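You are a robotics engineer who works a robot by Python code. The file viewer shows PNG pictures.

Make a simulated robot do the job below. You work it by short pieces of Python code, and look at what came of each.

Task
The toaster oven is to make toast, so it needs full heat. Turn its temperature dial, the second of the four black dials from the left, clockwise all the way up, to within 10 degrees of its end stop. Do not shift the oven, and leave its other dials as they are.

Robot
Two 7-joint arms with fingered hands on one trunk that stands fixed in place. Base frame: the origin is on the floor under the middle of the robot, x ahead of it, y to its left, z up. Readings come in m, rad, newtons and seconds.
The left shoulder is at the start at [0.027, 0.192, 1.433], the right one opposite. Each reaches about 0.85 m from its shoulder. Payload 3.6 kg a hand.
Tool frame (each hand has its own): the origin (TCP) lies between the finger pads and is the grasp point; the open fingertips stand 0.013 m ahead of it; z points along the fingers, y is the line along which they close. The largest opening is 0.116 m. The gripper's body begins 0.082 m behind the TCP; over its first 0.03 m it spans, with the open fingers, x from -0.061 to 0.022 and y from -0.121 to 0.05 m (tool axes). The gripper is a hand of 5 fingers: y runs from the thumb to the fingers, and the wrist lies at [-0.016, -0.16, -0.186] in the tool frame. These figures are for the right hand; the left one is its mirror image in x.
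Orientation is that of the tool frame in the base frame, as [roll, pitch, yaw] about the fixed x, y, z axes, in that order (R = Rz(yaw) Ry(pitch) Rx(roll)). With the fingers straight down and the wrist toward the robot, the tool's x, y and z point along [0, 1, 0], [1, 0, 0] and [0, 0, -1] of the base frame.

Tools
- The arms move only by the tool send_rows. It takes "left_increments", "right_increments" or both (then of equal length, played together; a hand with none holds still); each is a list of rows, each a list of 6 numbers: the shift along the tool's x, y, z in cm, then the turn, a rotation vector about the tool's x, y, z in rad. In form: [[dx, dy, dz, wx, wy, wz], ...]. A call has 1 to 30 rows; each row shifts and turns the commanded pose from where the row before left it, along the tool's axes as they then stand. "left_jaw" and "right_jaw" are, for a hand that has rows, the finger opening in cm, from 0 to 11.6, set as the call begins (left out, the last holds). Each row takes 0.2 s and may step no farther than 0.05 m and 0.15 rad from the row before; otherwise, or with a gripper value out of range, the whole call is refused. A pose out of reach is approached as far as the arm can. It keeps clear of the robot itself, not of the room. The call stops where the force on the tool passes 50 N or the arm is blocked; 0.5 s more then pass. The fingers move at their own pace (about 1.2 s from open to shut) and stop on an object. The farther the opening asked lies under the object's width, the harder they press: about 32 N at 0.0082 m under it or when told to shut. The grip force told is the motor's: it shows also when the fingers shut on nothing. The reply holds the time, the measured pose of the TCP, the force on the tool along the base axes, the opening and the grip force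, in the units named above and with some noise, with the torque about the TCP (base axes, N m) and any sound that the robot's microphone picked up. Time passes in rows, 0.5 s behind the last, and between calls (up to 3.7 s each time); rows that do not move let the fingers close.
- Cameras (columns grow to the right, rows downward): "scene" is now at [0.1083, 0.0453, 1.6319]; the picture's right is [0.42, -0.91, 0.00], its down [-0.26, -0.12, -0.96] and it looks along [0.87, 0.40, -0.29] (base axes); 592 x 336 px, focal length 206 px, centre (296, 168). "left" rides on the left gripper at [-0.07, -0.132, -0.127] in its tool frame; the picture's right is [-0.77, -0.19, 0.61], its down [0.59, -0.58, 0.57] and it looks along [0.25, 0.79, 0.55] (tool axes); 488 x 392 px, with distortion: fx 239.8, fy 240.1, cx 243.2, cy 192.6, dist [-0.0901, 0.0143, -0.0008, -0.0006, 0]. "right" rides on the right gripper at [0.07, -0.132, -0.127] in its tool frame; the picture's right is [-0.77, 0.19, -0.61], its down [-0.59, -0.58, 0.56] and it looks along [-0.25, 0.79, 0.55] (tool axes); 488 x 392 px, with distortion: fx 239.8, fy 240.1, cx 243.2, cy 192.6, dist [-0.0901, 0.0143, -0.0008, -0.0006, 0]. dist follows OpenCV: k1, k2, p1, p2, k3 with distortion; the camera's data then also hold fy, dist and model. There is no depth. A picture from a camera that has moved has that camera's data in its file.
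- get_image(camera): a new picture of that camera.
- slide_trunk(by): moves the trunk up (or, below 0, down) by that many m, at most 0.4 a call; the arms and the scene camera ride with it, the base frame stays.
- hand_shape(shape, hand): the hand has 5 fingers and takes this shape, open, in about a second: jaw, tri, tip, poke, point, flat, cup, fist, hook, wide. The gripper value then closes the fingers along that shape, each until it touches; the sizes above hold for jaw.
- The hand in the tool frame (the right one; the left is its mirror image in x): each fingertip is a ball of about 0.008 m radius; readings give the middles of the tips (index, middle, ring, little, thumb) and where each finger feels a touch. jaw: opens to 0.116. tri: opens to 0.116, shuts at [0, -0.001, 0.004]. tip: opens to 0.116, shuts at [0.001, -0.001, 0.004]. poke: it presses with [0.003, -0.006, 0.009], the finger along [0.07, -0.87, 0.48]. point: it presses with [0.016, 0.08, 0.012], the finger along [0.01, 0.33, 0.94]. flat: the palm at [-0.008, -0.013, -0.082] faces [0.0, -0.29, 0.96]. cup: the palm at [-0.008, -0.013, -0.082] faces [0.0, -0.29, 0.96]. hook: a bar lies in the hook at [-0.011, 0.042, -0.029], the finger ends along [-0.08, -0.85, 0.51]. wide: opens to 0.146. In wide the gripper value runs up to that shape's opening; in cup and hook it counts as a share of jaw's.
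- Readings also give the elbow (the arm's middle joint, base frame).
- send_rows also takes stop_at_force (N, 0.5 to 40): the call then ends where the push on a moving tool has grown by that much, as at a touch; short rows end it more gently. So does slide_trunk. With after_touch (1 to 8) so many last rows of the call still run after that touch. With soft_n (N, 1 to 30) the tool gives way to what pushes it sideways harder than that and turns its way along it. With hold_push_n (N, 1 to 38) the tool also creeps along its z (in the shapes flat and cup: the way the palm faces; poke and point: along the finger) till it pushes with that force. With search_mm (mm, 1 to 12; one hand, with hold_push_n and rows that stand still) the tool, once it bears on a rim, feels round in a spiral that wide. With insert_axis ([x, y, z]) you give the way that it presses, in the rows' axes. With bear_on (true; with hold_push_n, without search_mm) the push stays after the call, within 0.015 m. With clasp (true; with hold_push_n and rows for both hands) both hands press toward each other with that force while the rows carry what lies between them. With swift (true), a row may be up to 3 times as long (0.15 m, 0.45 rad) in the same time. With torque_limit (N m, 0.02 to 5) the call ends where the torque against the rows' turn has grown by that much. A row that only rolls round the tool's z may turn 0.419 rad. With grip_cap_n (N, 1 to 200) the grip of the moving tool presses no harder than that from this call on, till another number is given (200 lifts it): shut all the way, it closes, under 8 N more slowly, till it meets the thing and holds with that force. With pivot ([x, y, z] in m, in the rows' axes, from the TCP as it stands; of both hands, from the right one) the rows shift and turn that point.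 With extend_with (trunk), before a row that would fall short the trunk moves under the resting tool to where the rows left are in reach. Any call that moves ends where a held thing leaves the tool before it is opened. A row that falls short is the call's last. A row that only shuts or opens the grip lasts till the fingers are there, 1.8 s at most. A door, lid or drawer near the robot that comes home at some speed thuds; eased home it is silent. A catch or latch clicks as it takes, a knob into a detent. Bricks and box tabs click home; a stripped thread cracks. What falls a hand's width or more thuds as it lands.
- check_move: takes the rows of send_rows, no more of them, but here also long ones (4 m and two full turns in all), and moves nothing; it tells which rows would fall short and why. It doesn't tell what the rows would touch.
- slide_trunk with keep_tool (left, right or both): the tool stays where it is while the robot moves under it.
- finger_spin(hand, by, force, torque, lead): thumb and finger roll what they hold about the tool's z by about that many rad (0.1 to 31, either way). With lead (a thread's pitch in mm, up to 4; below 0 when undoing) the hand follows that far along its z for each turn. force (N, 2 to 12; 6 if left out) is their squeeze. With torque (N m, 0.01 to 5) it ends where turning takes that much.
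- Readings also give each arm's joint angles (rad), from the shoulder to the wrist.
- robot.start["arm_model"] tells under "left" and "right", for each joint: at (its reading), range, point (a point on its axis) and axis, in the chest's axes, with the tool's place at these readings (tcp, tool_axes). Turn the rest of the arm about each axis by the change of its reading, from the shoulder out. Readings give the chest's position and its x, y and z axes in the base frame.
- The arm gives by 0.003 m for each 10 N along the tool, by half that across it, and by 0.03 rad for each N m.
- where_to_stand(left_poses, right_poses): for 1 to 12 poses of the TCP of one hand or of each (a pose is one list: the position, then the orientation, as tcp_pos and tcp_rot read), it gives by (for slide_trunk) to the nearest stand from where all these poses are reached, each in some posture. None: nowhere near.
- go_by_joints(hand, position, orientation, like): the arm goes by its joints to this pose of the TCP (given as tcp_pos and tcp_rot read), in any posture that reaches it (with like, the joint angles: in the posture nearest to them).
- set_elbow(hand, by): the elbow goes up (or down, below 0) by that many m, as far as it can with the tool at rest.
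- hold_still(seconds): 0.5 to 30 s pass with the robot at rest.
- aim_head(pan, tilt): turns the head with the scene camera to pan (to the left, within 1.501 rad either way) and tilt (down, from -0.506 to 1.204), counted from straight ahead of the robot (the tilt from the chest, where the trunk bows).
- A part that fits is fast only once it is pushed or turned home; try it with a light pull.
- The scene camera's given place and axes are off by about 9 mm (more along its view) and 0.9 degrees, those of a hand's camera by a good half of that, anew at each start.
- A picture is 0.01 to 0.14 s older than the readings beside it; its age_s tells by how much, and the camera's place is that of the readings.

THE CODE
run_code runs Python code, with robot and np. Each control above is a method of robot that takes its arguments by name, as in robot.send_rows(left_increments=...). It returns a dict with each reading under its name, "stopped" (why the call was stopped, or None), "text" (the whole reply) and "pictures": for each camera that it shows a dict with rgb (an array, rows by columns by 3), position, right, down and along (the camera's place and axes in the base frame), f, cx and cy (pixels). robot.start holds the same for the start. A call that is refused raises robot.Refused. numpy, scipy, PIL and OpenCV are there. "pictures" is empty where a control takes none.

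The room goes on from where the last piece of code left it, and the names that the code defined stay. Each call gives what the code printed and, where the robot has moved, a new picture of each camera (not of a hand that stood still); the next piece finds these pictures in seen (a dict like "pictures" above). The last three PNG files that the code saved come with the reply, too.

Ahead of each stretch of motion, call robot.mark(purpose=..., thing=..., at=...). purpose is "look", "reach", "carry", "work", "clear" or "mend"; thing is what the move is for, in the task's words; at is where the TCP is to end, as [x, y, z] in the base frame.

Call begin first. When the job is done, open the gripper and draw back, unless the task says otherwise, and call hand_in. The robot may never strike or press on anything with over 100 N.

Request:
begin()

```text
The code runs in /workdir/runs/start0.
time: 0.0
left_tcp_pos: [0.4554, 0.39, 1.3591]
left_tcp_rot: [-3.141, -0.001, 1.571]
left_ft_force: [0.0, 0.7, 0.6]
left_wrist_torque: [-0.01, 0.01, -0.05]
left_width: 0.1157
left_grip_force: 0.0
left_shape: jaw
left_fingertips: [[-0.0085, 0.0662, 0.0048], [0.0105, 0.066, 0.0048], [0.0285, 0.0657, -0.0007], [0.0442, 0.066, -0.0196], [-0.0002, -0.0672, 0.0037]]
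left_joint angles: [0.288, 1.173, 0.445, 2.059, 1.15, -1.609, 0.353]
left_elbow: [0.1065, 0.4816, 1.337]
right_tcp_pos: [0.6148, 0.0298, 1.3997]
right_tcp_rot: [-3.141, 0.001, 1.574]
right_ft_force: [0.2, 0.5, 0.4]
right_wrist_torque: [-0.03, 0.01, -0.05]
right_width: 0.1159
right_grip_force: 0.1
right_shape: jaw
right_fingertips: [[0.0093, 0.066, 0.0051], [-0.0098, 0.066, 0.0053], [-0.0279, 0.0656, 0.0004], [-0.0442, 0.066, -0.0202], [0.0002, -0.0674, 0.0037]]
right_joint angles: [1.717, 0.646, -1.161, 1.51, -2.138, 1.459, -1.916]
right_elbow: [0.3391, -0.2461, 1.5312]
trunk travel left (down, up): [-0.625, 0.137]
chest position: [0.0025, 0.0007, 1.4321]
chest axes: [[1.0, 0.0004, -0.0053], [-0.0004, 1.0, -0.0004], [0.0053, 0.0004, 1.0]]
head pan, tilt: [0.436, 0.291]
at 0 s; pictures: scene, right, left
```

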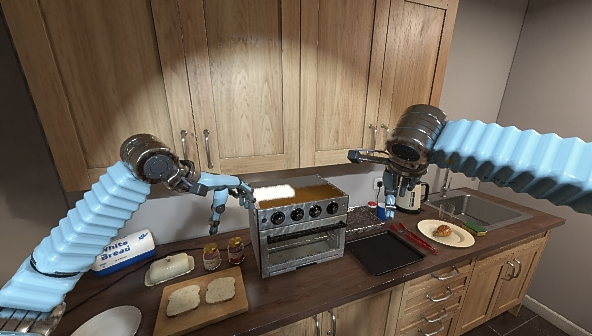

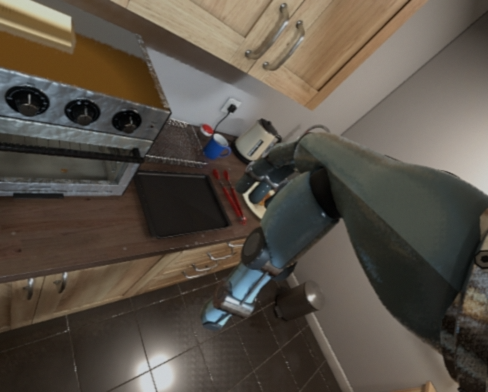

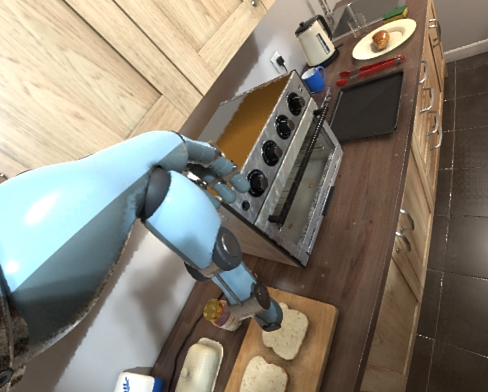

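```python
import numpy as np, cv2
from PIL import Image
S=robot.start
print(S.keys())
for k,v in S['pictures'].items():
    print(k,{a:(b if a!='rgb' else b.shape) for a,b in v.items()})
print(S['arm_model'])
def crop(pic,x0,y0,x1,y1,s,name):
    im=Image.fromarray(np.asarray(pic['rgb']).astype(np.uint8)).crop((x0,y0,x1,y1)).resize(((x1-x0)*s,(y1-y0)*s),Image.BICUBIC)
    im.save(name)
P=S['pictures']
crop(P['scene'],240,170,360,285,8,'a.png')
crop(P['right'],0,40,190,210,5,'b.png')
crop(P['left'],210,60,360,280,5,'c.png')
```

```text
dict_keys(['stopped', 'text', 'time', 'left_tcp_pos', 'left_tcp_rot', 'left_ft_force', 'left_wrist_torque', 'left_width', 'left_grip_force', 'left_shape', 'left_fingertips', 'left_joint angles', 'left_elbow', 'right_tcp_pos', 'right_tcp_rot', 'right_ft_force', 'right_wrist_torque', 'right_width', 'right_grip_force', 'right_shape', 'right_fingertips', 'right_joint angles', 'right_elbow', 'trunk travel left (down, up)', 'chest position', 'chest axes', 'head pan, tilt', 'pictures', 'arm_model'])
scene {'position': array([0.1083, 0.0453, 1.6319]), 'right': array([ 4.228e-01, -9.062e-01,  2.000e-04]), 'down': array([-0.261 , -0.122 , -0.9576]), 'along': array([ 0.8678,  0.4048, -0.2881]), 'f': 205.5, 'cx': 296.0, 'cy': 168.0, 'age_s': 0.106, 'rgb': (336, 592, 3)}
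right {'position': array([0.4835, 0.0987, 1.5267]), 'right': array([ 0.1897, -0.7686,  0.6109]), 'down': array([-0.5768, -0.5908, -0.5642]), 'along': array([ 0.7946, -0.2453, -0.5554]), 'f': 239.8, 'cx': 243.2, 'cy': 192.6, 'fy': 240.1, 'dist': array([-0.0901,  0.0143, -0.0008, -0.0006,  0.    ]), 'model': 'radial', 'age_s': 0.126, 'rgb': (392, 488, 3)}
left {'position': array([0.3224, 0.3205, 1.4844]), 'right': array([-0.1862, -0.77  , -0.6103]), 'down': array([-0.5781,  0.5881, -0.5656]), 'along': array([ 0.7945,  0.2474, -0.5546]), 'f': 239.8, 'cx': 243.2, 'cy': 192.6, 'fy': 240.1, 'dist': array([-0.0901,  0.0143, -0.0008, -0.0006,  0.    ]), 'model': 'radial', 'age_s': 0.13, 'rgb': (392, 488, 3)}
{'left': {'at': [0.2885, 1.17216, 0.44506, 2.05966, 1.15052, -1.60954, 0.35291], 'range': [[-1.15192, 2.96706], [-0.40143, 2.56563], [-2.56563, 2.56563], [0.03491, 2.51327], [-2.86234, 2.86234], [-2.00713, 2.00713], [-3.00197, 3.00197]], 'point': [[0.0195, 0.124, 0.0001], [0.0253, 0.1918, 0.0009], [0.0424, 0.2774, -0.033], [0.1049, 0.4797, -0.0938], [0.175, 0.4727, -0.0276], [0.2915, 0.4051, 0.1145], [0.3326, 0.4051, 0.0779]], 'axis': [[0.0001, -0.9552, -0.2959], [0.9586, -0.0842, 0.2721], [-0.1831, -0.9139, 0.3624], [0.6095, -0.3947, -0.6875], [-0.595, 0.3454, -0.7258], [-0.2297, -0.9384, -0.2583], [-0.7466, -0.0004, 0.6652]], 'slides': [False, False, False, False, False, False, False], 'tcp': [0.4526, 0.389, -0.071], 'tool_axes': [[-0.0003, 1.0, 0.0003], [1.0, 0.0003, 0.0052], [0.0052, 0.0003, -1.0]]}, 'right': {'at': [1.71688, 0.6463, -1.16134, 1.51006, -2.13873, 1.45997, -1.91707], 'range': [[-1.15192, 2.96706], [-0.40143, 2.56563], [-2.56563, 2.56563], [0.03491, 2.51327], [-2.86234, 2.86234], [-2.00713, 2.00713], [-3.00197, 3.00197]], 'point': [[0.0195, -0.1251, 0.0], [0.0394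, -0.1864, 0.022], [0.1265, -0.2129, 0.0437], [0.337, -0.2471, 0.099], [0.3919, -0.1709, 0.1219], [0.4519, 0.0122, 0.1569], [0.4929, 0.0123, 0.1203]], 'axis': [[-0.0001, -0.9555, 0.2952], [0.1458, -0.292, -0.9452], [0.9305, -0.2839, 0.2313], [-0.2675, -0.0957, 0.9588], [0.3061, 0.9351, 0.1787], [-0.6264, 0.3392, -0.7019], [0.7464, 0.0012, -0.6655]], 'slides': [False, False, False, False, False, False, False], 'tcp': [0.6128, 0.0287, -0.0287], 'tool_axes': [[-0.001, 1.0, 0.0007], [1.0, 0.001, 0.0049], [0.0049, 0.0007, -1.0]]}}
at 0 s; pictures: a.png, b.png, c.png
```

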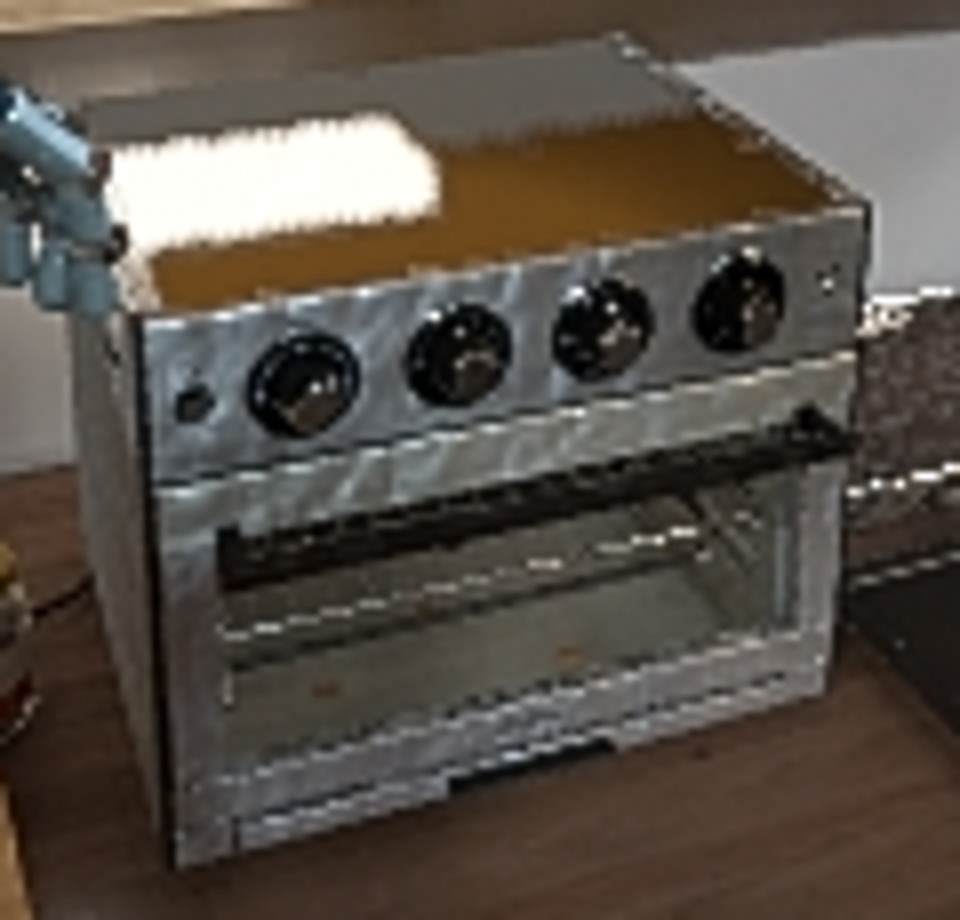

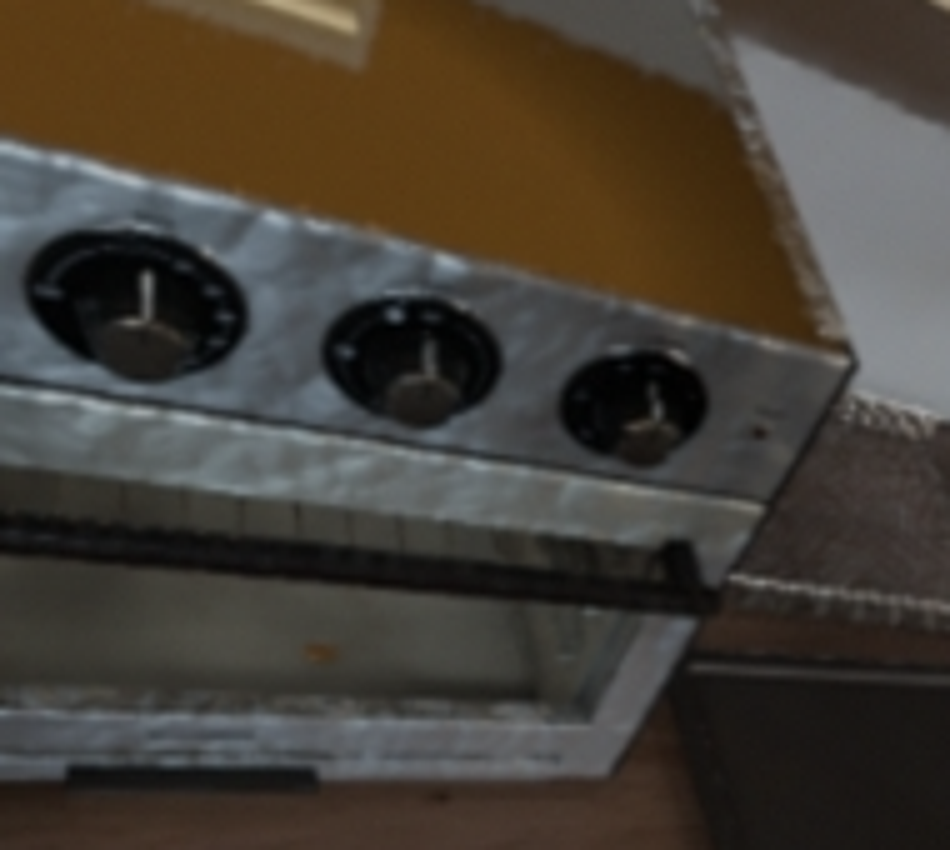

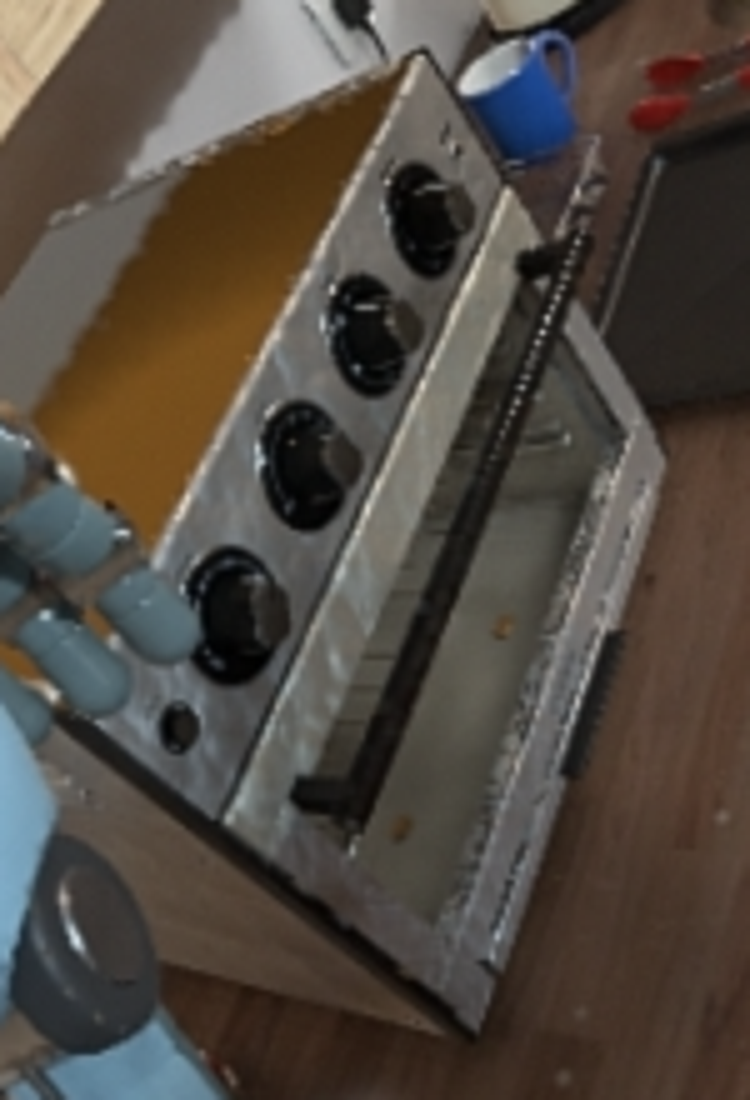

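```python
def undist(pic,uv):
    uv=np.asarray(uv,float).reshape(-1,1,2)
    K=np.array([[pic['f'],0,pic['cx']],[0,pic.get('fy',pic['f']),pic['cy']],[0,0,1]])
    d=np.asarray(pic.get('dist',np.zeros(5)),float)
    return cv2.undistortPoints(uv,K,d).reshape(-1,2)
def ray(pic,uv):
    x,y=undist(pic,uv)[0]
    d=x*np.array(pic['right'])+y*np.array(pic['down'])+np.array(pic['along'])
    return np.array(pic['position']),d/np.linalg.norm(d)
def proj(pic,X):
    X=np.atleast_2d(X)-np.array(pic['position'])
    c=np.stack([X@pic['right'],X@pic['down'],X@pic['along']],1)
    K=np.array([[pic['f'],0,pic['cx']],[0,pic.get('fy',pic['f']),pic['cy']],[0,0,1]])
    d=np.asarray(pic.get('dist',np.zeros(5)),float)
    return cv2.projectPoints(c,np.zeros(3),np.zeros(3),K,d)[0].reshape(-1,2)
def tri(obs):
    A=np.zeros((3,3));b=np.zeros(3)
    for pic,uv in obs:
        o,d=ray(pic,uv);M=np.eye(3)-np.outer(d,d);A+=M;b+=M@o
    X=np.linalg.solve(A,b)
    return X,[np.round(proj(p,X)[0]-np.array(uv),1) for p,uv in obs]
sc=lambda x,y:(240+x/8-.5,170+y/8-.5)
ri=lambda x,y:(0+x/5-.5,40+y/5-.5)
le=lambda x,y:(210+x/5-.5,60+y/5-.5)
pts={'d1':[(P['scene'],sc(303,385)),(P['left'],le(232,615))],
'd2':[(P['scene'],sc(459,355)),(P['right'],ri(137,302)),(P['left'],le(303,465))],
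'd3':[(P['scene'],sc(603,328)),(P['right'],ri(412,358)),(P['left'],le(366,335))],
'd4':[(P['scene'],sc(740,302)),(P['right'],ri(634,406)),(P['left'],le(422,220))],
'k2':[(P['scene'],sc(476,374)),(P['right'],ri(143,348)),(P['left'],le(342,462))],
'k3':[(P['scene'],sc(622,346)),(P['right'],ri(420,399)),(P['left'],le(403,327))],
'k4':[(P['scene'],sc(760,320)),(P['right'],ri(644,442)),(P['left'],le(456,211))],
'TR':[(P['scene'],sc(868,203)),(P['right'],ri(855,355)),(P['left'],le(422,48))],
'BR':[(P['scene'],sc(828,692)),(P['right'],ri(610,778)),(P['left'],le(665,462))],
'BL':[(P['scene'],sc(175,868)),(P['left'],le(478,1038))],
'hR':[(P['scene'],sc(853,440)),(P['right'],ri(720,602)),(P['left'],le(580,232))],
'hL':[(P['scene'],sc(225,575)),(P['left'],le(350,825))],
}
for k,o in pts.items():
    X,r=tri(o);print(k,X.round(4),r)
r=robot.get_image(camera='right'); print(r.keys(), r['time'] if 'time' in r else None)
```

```text
d1 [0.7127 0.4076 1.2176] [array([-0.3,  1. ]), array([-1.1, -1.7])]
d2 [0.7689 0.3519 1.2183] [array([-0.5,  1. ]), array([0.6, 0.5]), array([-1.1, -1.7])]
d3 [0.8228 0.2964 1.2192] [array([-0.7,  1. ]), array([0.9, 0.4]), array([-1. , -1.7])]
d4 [0.8764 0.2405 1.2201] [array([-0.9,  1.2]), array([1.4, 0.2]), array([-0.9, -1.7])]
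k2 [0.7573 0.3378 1.2161] [array([-0.6,  1.3]), array([0.6, 0.6]), array([-1.5, -2.2])]
k3 [0.8099 0.2819 1.2183] [array([-0.8,  1.2]), array([1.1, 0.5]), array([-1.1, -1.9])]
k4 [0.8645 0.2269 1.2185] [array([-1. ,  1.2]), array([1.5, 0.3]), array([-0.9, -1.7])]
TR [0.9301 0.1887 1.266 ] [array([-1. ,  0.9]), array([1.8, 1.2]), array([-1.1, -1.3])]
BR [0.9274 0.189  0.9589] [array([-0.9,  0.2]), array([1.1, 1.4]), array([-0.9, -0.7])]
BL [0.6496 0.453  0.9692] [array([-0.4,  0.4]), array([-0.1, -0.9])]
hR [0.8863 0.1778 1.1525] [array([-0.6,  0.3]), array([0.9, 1.1]), array([-0.8, -0.8])]
hL [0.6491 0.4168 1.1493] [array([-0.9,  1.3]), array([-0.9, -2.7])]
dict_keys(['stopped', 'text', 'taken', 'pictures']) None
at 0 s; pictures: none, as the robot has not moved
```

```python
def grab(cam,n=6):
    ims=[]
    for i in range(n):
        p=robot.get_image(camera=cam)['pictures'][cam]
        ims.append(np.asarray(p['rgb']).astype(float))
    p=dict(p);p['rgb']=np.mean(ims,0)
    return p
A={c:grab(c) for c in ['scene','left','right']}
for c in A: print(c,A[c]['position'],A[c]['along'])
def rect(pic,C,u,v,w,h,res=0.0004,gam=0.6):
    xs=np.arange(-w/2,w/2,res);ys=np.arange(-h/2,h/2,res)
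    X=C+xs[None,:,None]*u-ys[:,None,None]*v
    uv=proj(pic,X.reshape(-1,3)).reshape(len(ys),len(xs),2).astype(np.float32)
    im=cv2.remap(np.asarray(pic['rgb']).astype(np.float32),uv[...,0],uv[...,1],cv2.INTER_CUBIC)
    return (255*(np.clip(im,0,255)/255)**gam).astype(np.uint8)
th=np.radians(44.4);n=np.array([np.cos(th),np.sin(th),0]);u=np.array([np.sin(th),-np.cos(th),0]);up=np.array([0,0,1.])
D2=np.array([0.7689,0.3519,1.2183])
ims=[rect(A[c],D2+0.039*u,u,up,0.42,0.13) for c in A]
Image.fromarray(np.vstack(ims)).save('a.png')
crop(A['scene'],0,0,592,336,2,'b.png')
crop(A['left'],0,0,488,392,2,'c.png')
```

```text
scene [0.1083 0.0453 1.6319] [ 0.8678  0.4048 -0.2881]
left [0.3224 0.3205 1.4844] [ 0.7945  0.2474 -0.5546]
right [0.4835 0.0987 1.5267] [ 0.7946 -0.2453 -0.5554]
at 0 s; pictures: a.png, b.png, c.png
```

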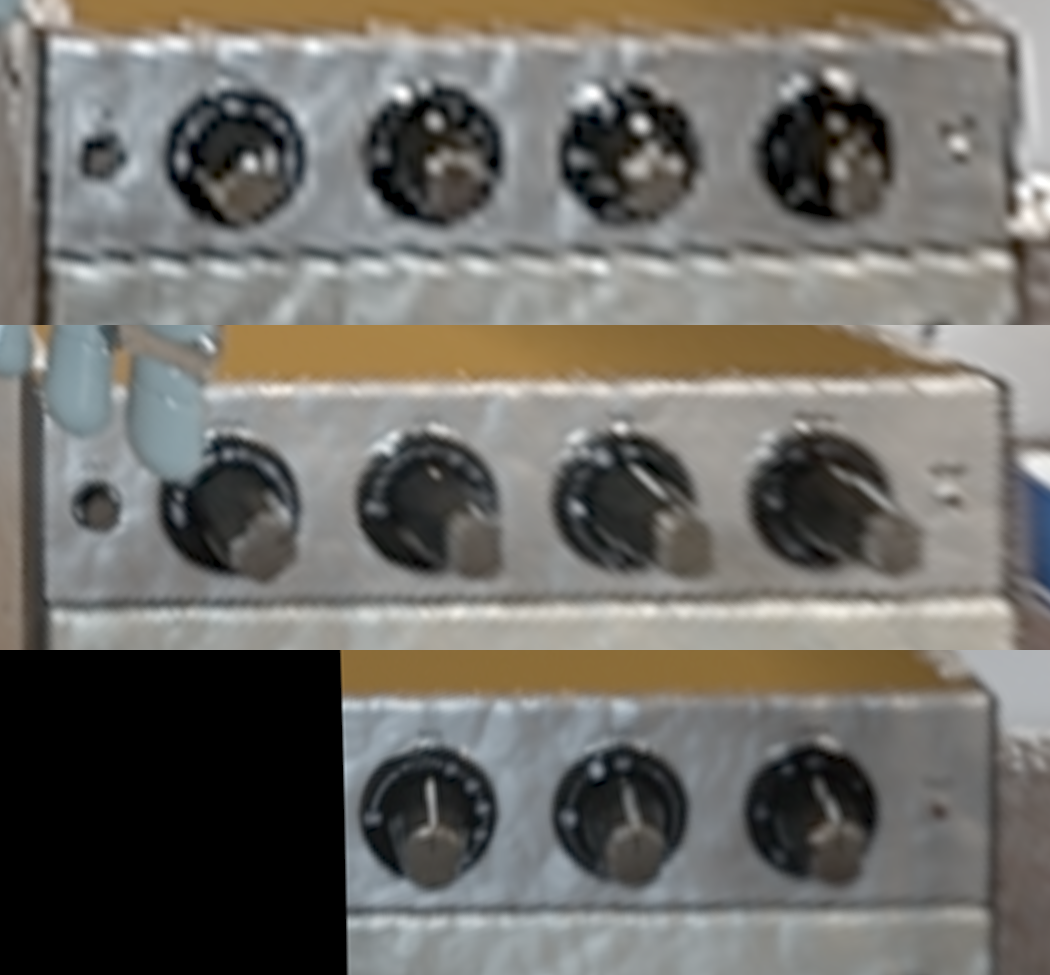

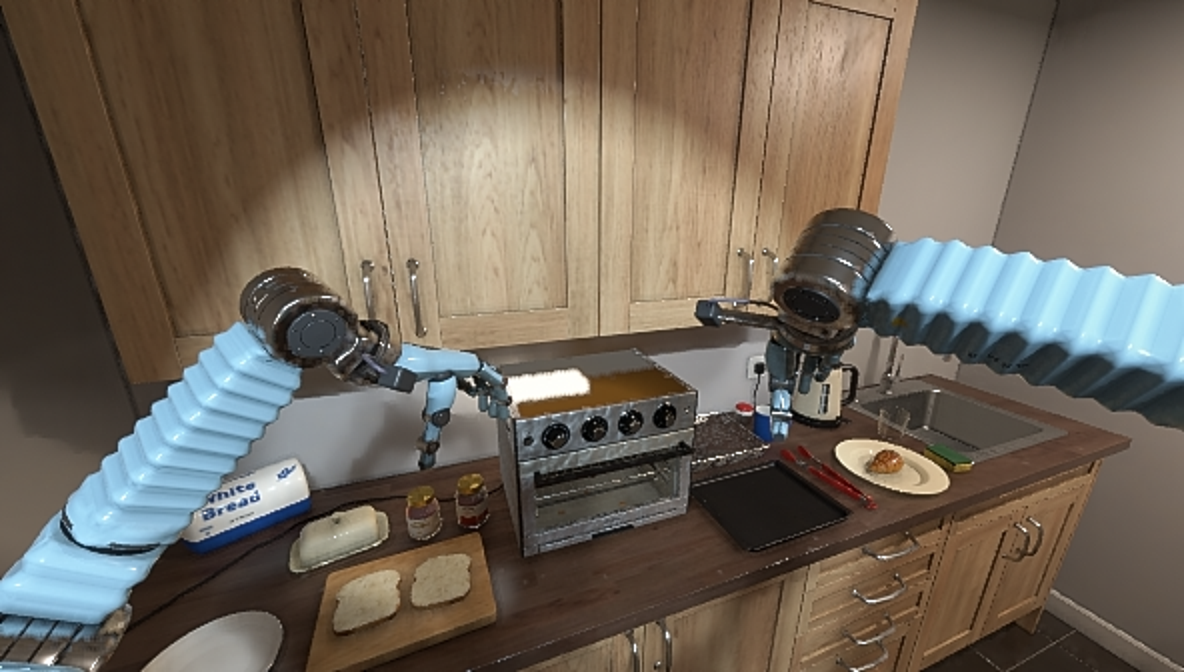

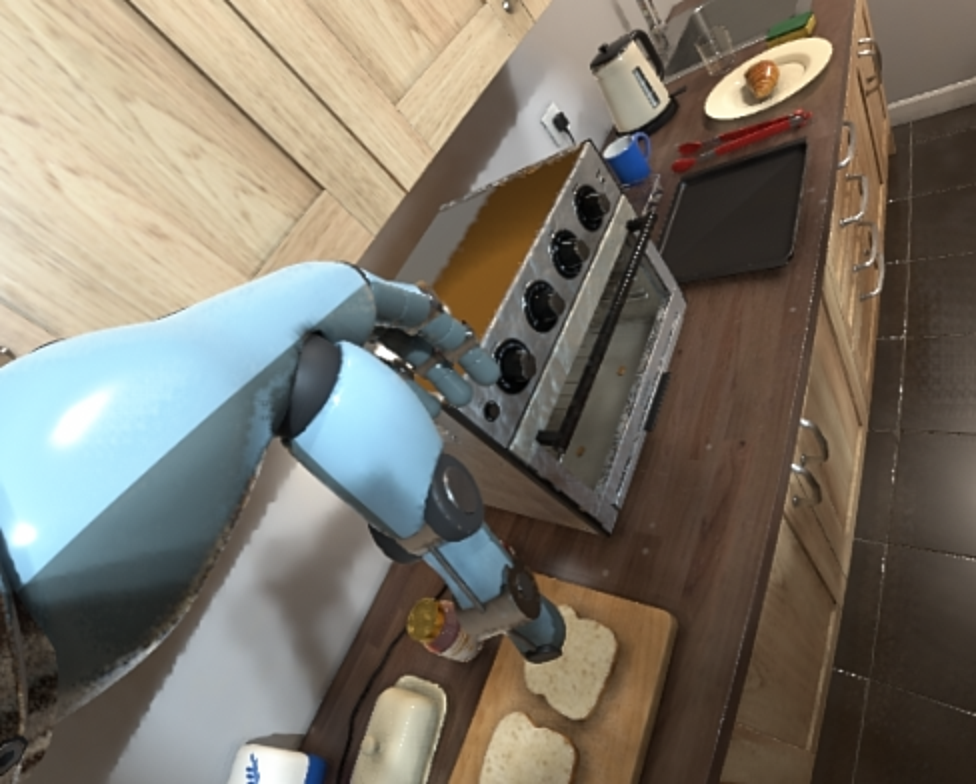

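```python
from scipy.spatial.transform import Rotation as Rot, Slerp
from scipy.optimize import least_squares
def Rof(rpy): return Rot.from_euler('xyz',rpy).as_matrix()
def Rphi(phi,n=n):
    u=np.array([n[1],-n[0],0.])
    y=np.cos(phi)*u+np.sin(phi)*up
    return np.stack([np.cross(y,n),y,n],1)
def row(p0,R0,p1,R1):
    return list((R0.T@(p1-p0))*100)+list(Rot.from_matrix(R0.T@R1).as_rotvec())
K=D2-0.012*n
pL=np.array(S['left_tcp_pos']);RL=Rof(S['left_tcp_rot'])
for deg in [-30,0,15,30,45,60,90]:
    R=Rphi(np.radians(deg))
    pose=list(K)+list(Rot.from_matrix(R).as_euler('xyz'))
    a=robot.where_to_stand(left_poses=[pose])
    b=robot.where_to_stand(right_poses=[pose])
    c=robot.check_move(left_increments=[row(pL,RL,K-0.08*n,R),[0,0,8,0,0,0]])
    print(deg,'L:',a['text'],'| R:',b['text'],'\n    ',c['text'])
```

```text
-30 L: by: -0.2 | R: by: None 
     every row is in reach
left fingertips at the last pose, as now bent (base frame): [[0.8, 0.309, 1.178], [0.806, 0.302, 1.194], [0.809, 0.292, 1.21], [0.8, 0.272, 1.224], [0.721, 0.387, 1.252]]
0 L: by: -0.3 | R: by: None 
     every row is in reach
left fingertips at the last pose, as now bent (base frame): [[0.809, 0.299, 1.21], [0.809, 0.299, 1.229], [0.805, 0.296, 1.247], [0.791, 0.282, 1.263], [0.715, 0.393, 1.218]]
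15 L: by: -0.3 | R: by: None 
     every row is in reach
left fingertips at the last pose, as now bent (base frame): [[0.809, 0.299, 1.227], [0.805, 0.303, 1.245], [0.799, 0.302, 1.263], [0.781, 0.291, 1.278], [0.717, 0.392, 1.201]]
30 L: by: -0.3 | R: by: None 
     every row is in reach
left fingertips at the last pose, as now bent (base frame): [[0.806, 0.302, 1.244], [0.799, 0.309, 1.26], [0.789, 0.312, 1.276], [0.769, 0.304, 1.29], [0.721, 0.387, 1.185]]
45 L: by: -0.3 | R: by: None 
     left hand would fall short: row 2 (row 2: the arm is stretched; short by 0.005 m and 0.0 rad; the last pose is in reach with the trunk moved by -0.1 m; with extend_with the robot looks for a place from which the rows are in reach)
left fingertips at the last pose, as now bent (base frame): [[0.8, 0.308, 1.259], [0.79, 0.318, 1.272], [0.778, 0.324, 1.285], [0.756, 0.318, 1.296], [0.729, 0.379, 1.171]]
60 L: by: -0.4 | R: by: None 
     left hand would fall short: row 2 (row 2: the arm is stretched; short by 0.05 m and 0.0 rad; the last pose is in reach with the trunk moved by -0.15 m; with extend_with the robot looks for a place from which the rows are in reach)
left fingertips at the last pose, as now bent (base frame): [[0.791, 0.317, 1.271], [0.78, 0.329, 1.281], [0.765, 0.337, 1.29], [0.741, 0.333, 1.298], [0.739, 0.369, 1.16]]
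90 L: by: -0.5 | R: by: None 
     left hand would fall short: row 1, 2 (row 1: the arm is stretched; short by 0.02 m and 0.105 rad; the last pose is in reach with the trunk moved by -0.3 m; with extend_with the robot looks for a place from which the rows are in reach)
left fingertips at the last pose, as now bent (base frame): [[0.769, 0.34, 1.285], [0.756, 0.354, 1.284], [0.739, 0.363, 1.284], [0.714, 0.36, 1.284], [0.762, 0.346, 1.151]]
at 0 s; pictures: scene
```

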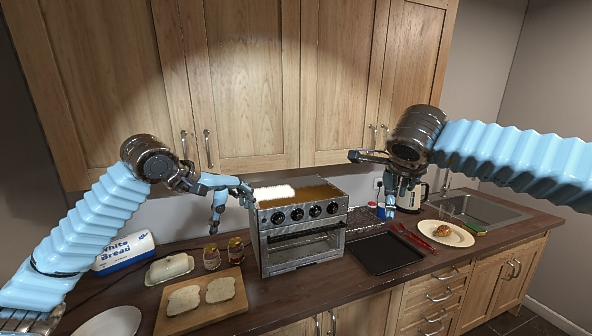

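```python
robot.mark(purpose="reach",thing="temperature dial",at=[float(x) for x in K])
r=robot.hand_shape(shape='tip',hand='left')
print(r['text'])
def show_tips(r,pic,name,s=3,box=(150,100,340,360),extra=None):
    p=np.array(r['left_tcp_pos']);R=Rof(r['left_tcp_rot'])
    T=np.array(r['left_fingertips'])@R.T+p
    x0,y0,x1,y1=box
    im=np.array(Image.fromarray(np.asarray(pic['rgb']).astype(np.uint8)).crop(box).resize(((x1-x0)*s,(y1-y0)*s),Image.BICUBIC))
    for t in T:
        uv=proj(pic,t)[0];rad=0.008*pic['f']/((t-pic['position'])@pic['along'])
        cv2.circle(im,(int((uv[0]+.5-x0)*s),int((uv[1]+.5-y0)*s)),int(rad*s),(255,0,0),1)
    uv=proj(pic,p)[0]
    cv2.drawMarker(im,(int((uv[0]+.5-x0)*s),int((uv[1]+.5-y0)*s)),(0,255,0),cv2.MARKER_CROSS,12,1)
    Image.fromarray(im).save(name)
L1=grab('left',4)
show_tips(r,L1,'a.png',4)
show_tips(S,A['left'],'b.png',4)
```

```text
time: 0.9
left_tcp_pos: [0.4557, 0.3895, 1.3594]
left_tcp_rot: [-3.141, -0.001, 1.573]
left_ft_force: [-0.5, -0.2, -0.7]
left_wrist_torque: [-0.02, -0.01, 0.03]
left_width: 0.1062
left_grip_force: 0.1
left_shape: tip
left_fingertips: [[0.0001, 0.0652, 0.0036], [0.0088, -0.0205, -0.0389], [0.0267, -0.025, -0.0476], [0.0375, -0.028, -0.0506], [-0.0002, -0.0672, 0.0037]]
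left_joint angles: [0.29, 1.173, 0.443, 2.059, 1.15, -1.611, 0.354]
left_elbow: [0.1075, 0.4796, 1.3353]
right_tcp_pos: [0.6144, 0.0297, 1.3994]
right_tcp_rot: [-3.139, 0.001, 1.574]
right_ft_force: [0.0, 0.2, -0.3]
right_wrist_torque: [0.0, -0.01, -0.05]
right_width: 0.1159
right_grip_force: 0.1
right_shape: jaw
right_fingertips: [[0.0093, 0.066, 0.0051], [-0.0098, 0.066, 0.0053], [-0.0279, 0.0656, 0.0004], [-0.0442, 0.066, -0.0202], [0.0002, -0.0674, 0.0037]]
right_joint angles: [1.717, 0.646, -1.162, 1.511, -2.138, 1.461, -1.916]
right_elbow: [0.3391, -0.2461, 1.5312]
trunk travel left (down, up): [-0.625, 0.137]
chest position: [0.0025, 0.0006, 1.4321]
chest axes: [[1.0, -0.0001, -0.0053], [0.0001, 1.0, -0.0003], [0.0053, 0.0003, 1.0]]
head pan, tilt: [0.436, 0.291]
at 1 s; pictures: scene, a.png, b.png
```

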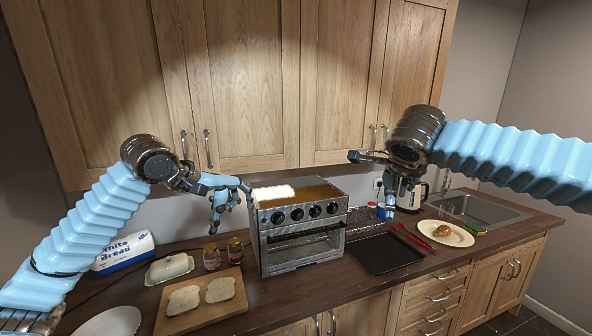

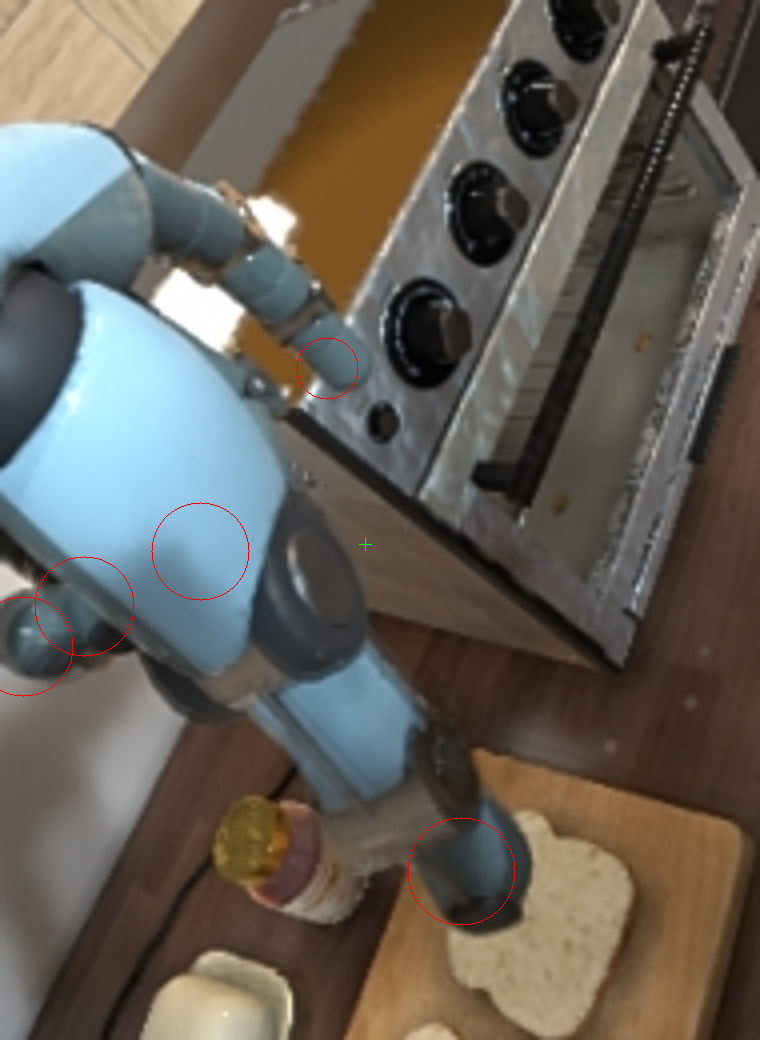

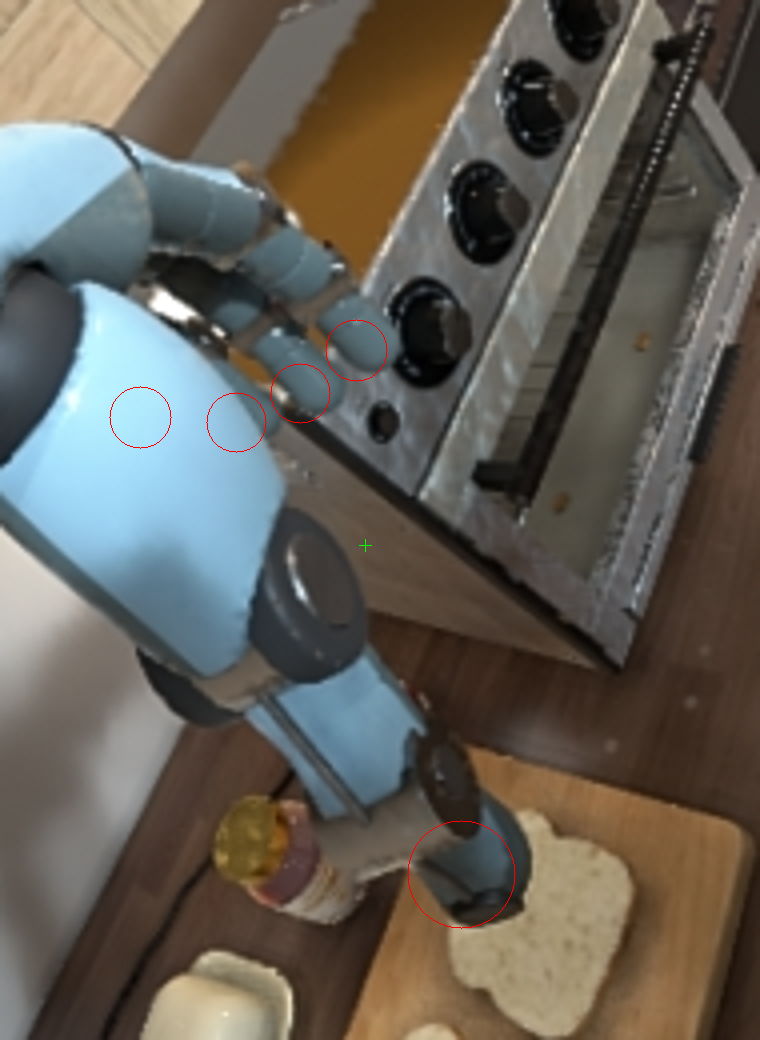

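```python
def pose(r): return np.array(r['left_tcp_pos']),Rof(r['left_tcp_rot'])
def path(p0,R0,p1,R1,N,ease=True):
    t=np.linspace(0,1,N+1)
    s=(0.35*t+0.65*(0.5-0.5*np.cos(np.pi*t))) if ease else t
    sl=Slerp([0,1],Rot.from_matrix([R0,R1]))
    Rs=sl(np.clip(s,0,1)).as_matrix();ps=p0+np.outer(s,p1-p0)
    return [[float(x) for x in row(ps[i],Rs[i],ps[i+1],Rs[i+1])] for i in range(N)]
p0,R0=pose(r)
Rg=Rphi(np.radians(15));p1=K-0.06*n
rows=path(p0,R0,p1,Rg,20)
print(np.abs(np.array(rows)).max(0), max(np.linalg.norm(x[3:]) for x in rows))
c=robot.check_move(left_increments=rows);print(c['text'])
if 'every row is in reach' in c['text']:
    r=robot.send_rows(left_increments=rows,left_jaw=5.5)
    print(r['text'])
    r2=r
    L2=grab('left',6);R2=grab('right',6)
    show_tips(r,L2,'a.png',4,box=(130,80,380,330))
```

```text
[1.03747638 1.56504439 1.09634234 0.0548404  0.09348999 0.02866454] 0.11211379809693932
every row is in reach
left fingertips at the last pose, as now bent (base frame): [[0.763, 0.258, 1.235], [0.671, 0.288, 1.222], [0.658, 0.289, 1.237], [0.649, 0.289, 1.246], [0.675, 0.349, 1.201]]
time: 5.9
left_tcp_pos: [0.7171, 0.3023, 1.2174]
left_tcp_rot: [1.577, -1.31, 2.335]
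left_ft_force: [0.5, -0.3, -1.3]
left_wrist_torque: [0.0, 0.0, 0.0]
left_width: 0.0551
left_grip_force: 0.1
left_shape: tip
left_fingertips: [[0.0002, 0.0352, 0.0041], [0.0101, -0.021, -0.0409], [0.025, -0.0262, -0.0516], [0.0373, -0.029, -0.0603], [0.0003, -0.0365, 0.0049]]
left_joint angles: [0.424, 0.267, 0.106, 1.306, -1.1, 0.094, -0.047]
left_elbow: [0.1805, 0.2662, 1.1727]
right_tcp_pos: [0.6138, 0.0296, 1.4002]
right_tcp_rot: [-3.139, 0.001, 1.574]
right_ft_force: [0.0, -0.4, -0.2]
right_wrist_torque: [-0.01, 0.0, 0.0]
right_width: 0.1159
right_grip_force: 0.0
right_shape: jaw
right_fingertips: [[0.0093, 0.066, 0.0051], [-0.0098, 0.066, 0.0053], [-0.0279, 0.0656, 0.0004], [-0.0442, 0.066, -0.0202], [0.0002, -0.0674, 0.0037]]
right_joint angles: [1.717, 0.646, -1.162, 1.511, -2.138, 1.461, -1.916]
right_elbow: [0.3391, -0.2461, 1.5312]
left joints allow a turn about the tool's z of: [0.0, 0.0]
trunk travel left (down, up): [-0.625, 0.137]
chest position: [0.0024, 0.0004, 1.4321]
chest axes: [[1.0, 0.0, -0.0052], [0.0, 1.0, -0.0002], [0.0052, 0.0002, 1.0]]
head pan, tilt: [0.436, 0.291]
at 6 s; pictures: scene, left, a.png
```

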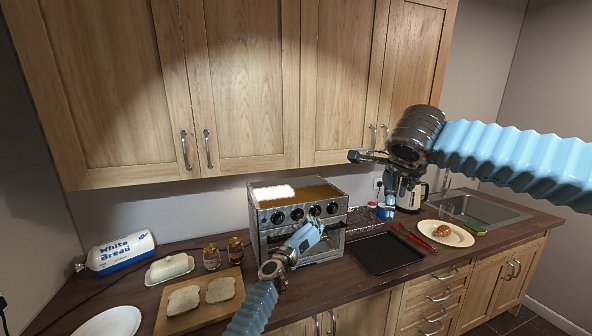

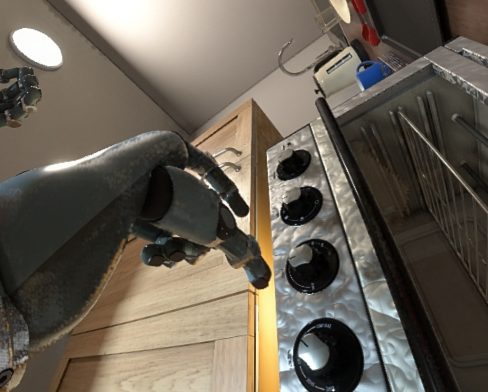

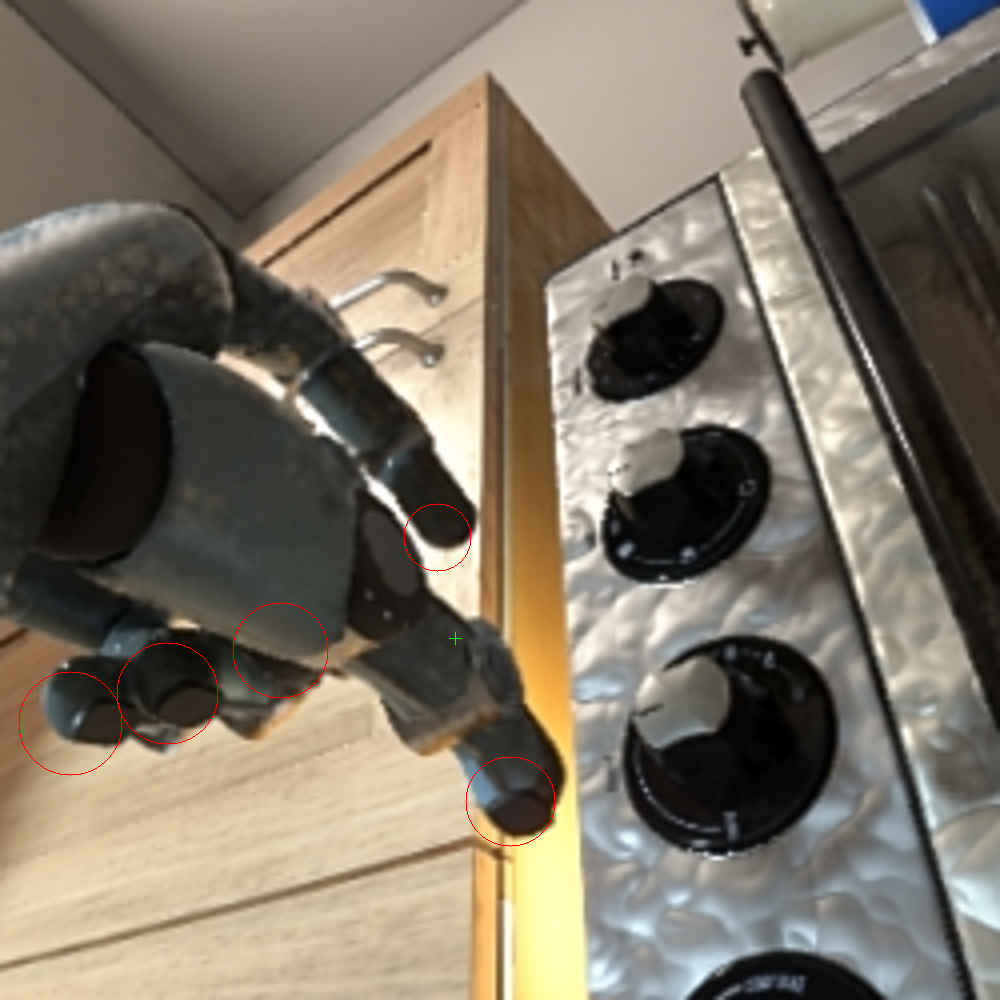

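```python
S2=grab('scene',6)
ims=[rect(q,D2+0.039*u,u,up,0.34,0.10,res=0.0003,gam=0.5) for q in [L2,R2,A['left']]]
Image.fromarray(np.vstack(ims)).save('a.png')
def cropg(pic,x0,y0,x1,y1,s,name,g=0.55):
    a=(255*(np.clip(np.asarray(pic['rgb'],float),0,255)/255)**g).astype(np.uint8)
    Image.fromarray(a).crop((x0,y0,x1,y1)).resize(((x1-x0)*s,(y1-y0)*s),Image.BICUBIC).save(name)
cropg(L2,270,225,355,305,12,'b.png')
cropg(R2,0,75,65,130,14,'c.png')
print(L2['position'],L2['right'],L2['down'],L2['along'])
```

```text
[0.5483 0.2914 1.1161] [ 0.45    0.4125 -0.792 ] [-0.0877  0.903   0.4205] [ 0.8887 -0.1198  0.4425]
at 6 s; pictures: a.png, b.png, c.png
```

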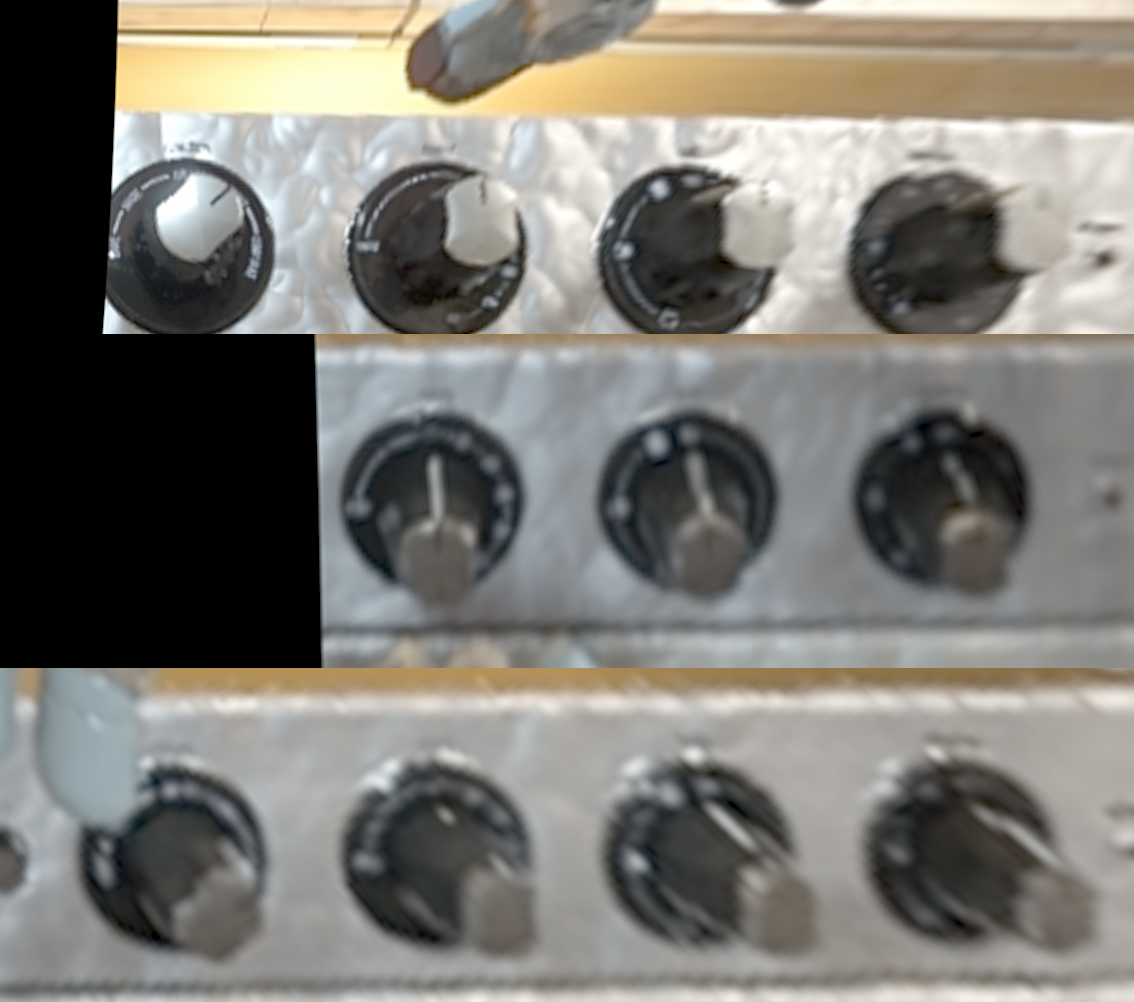

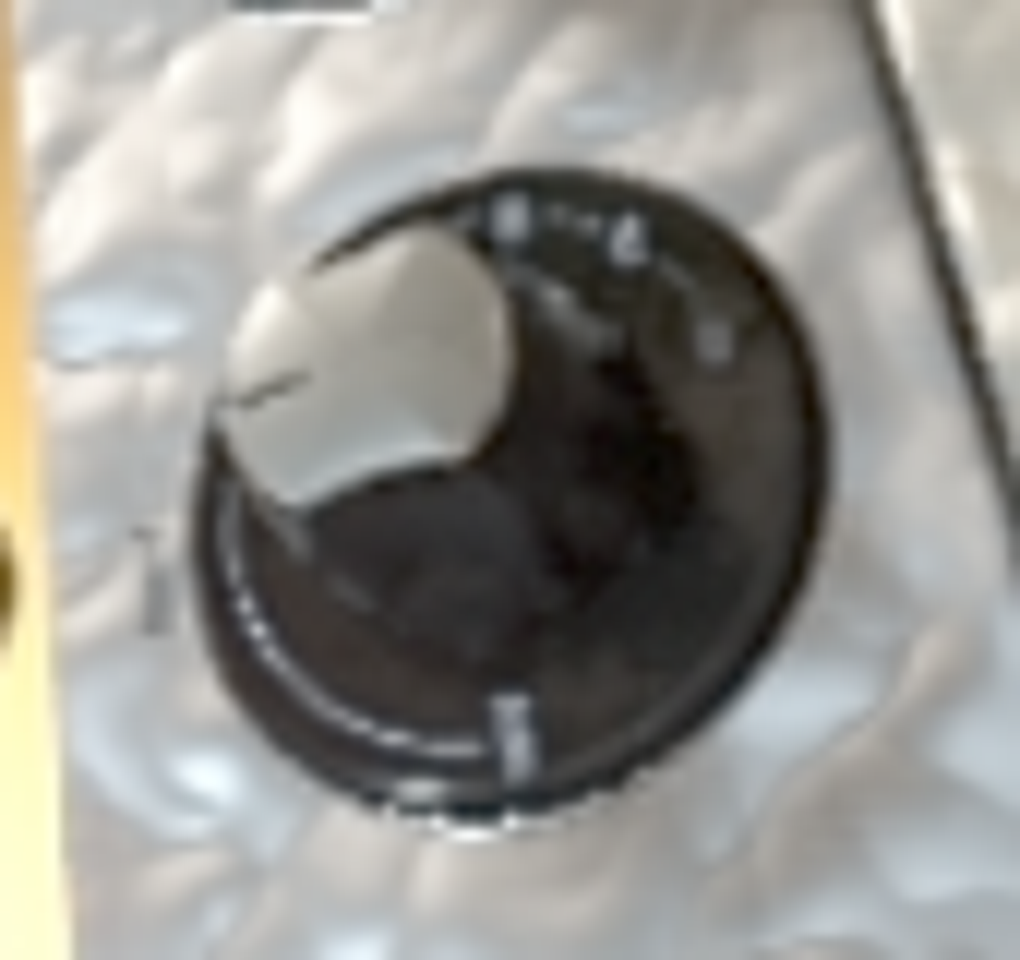

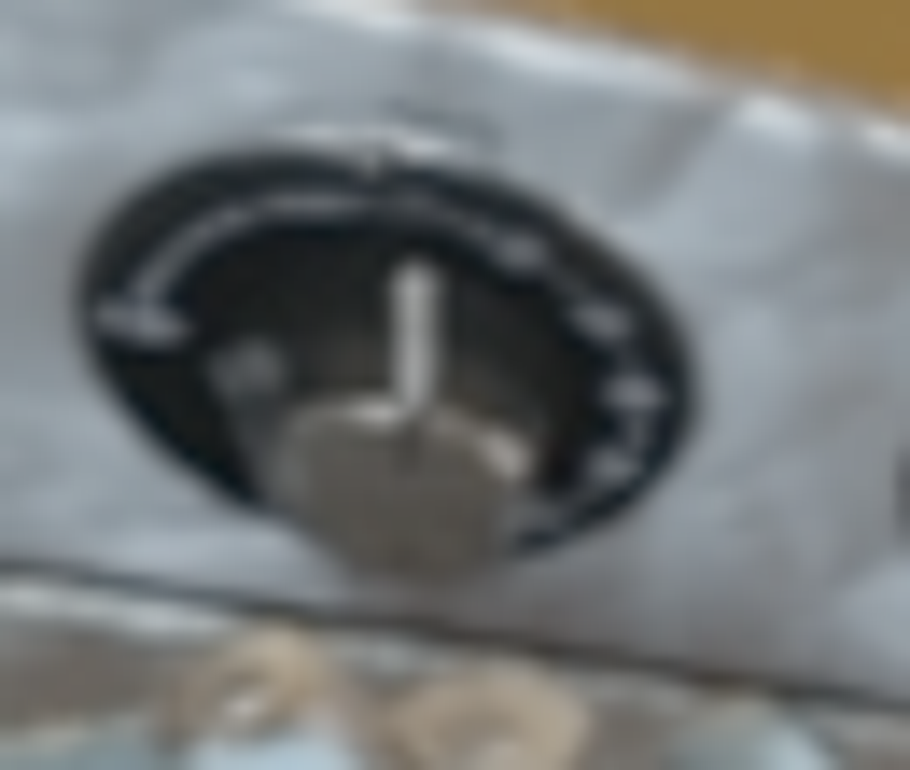

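```python
def rect2uv(pic,C,w,h,res,px,py,uu=u):
    X=C+(-w/2+px*res)*uu-(-h/2+py*res)*up
    return proj(pic,X)[0]
C0=D2+0.039*u
views={'L2':L2,'R':R2,'L1':A['left'],'S':A['scene']}
ims=[rect(q,C0-0.01*up,u,up,0.44,0.12,res=0.0004,gam=0.6) for q in views.values()]
big=np.vstack(ims)
Image.fromarray(big).save('a.png');print(big.shape,ims[0].shape)
cropg(L2,240,60,488,392,3,'b.png',0.8)
```

```text
(1200, 1100, 3) (300, 1100, 3)
at 6 s; pictures: a.png, b.png
```

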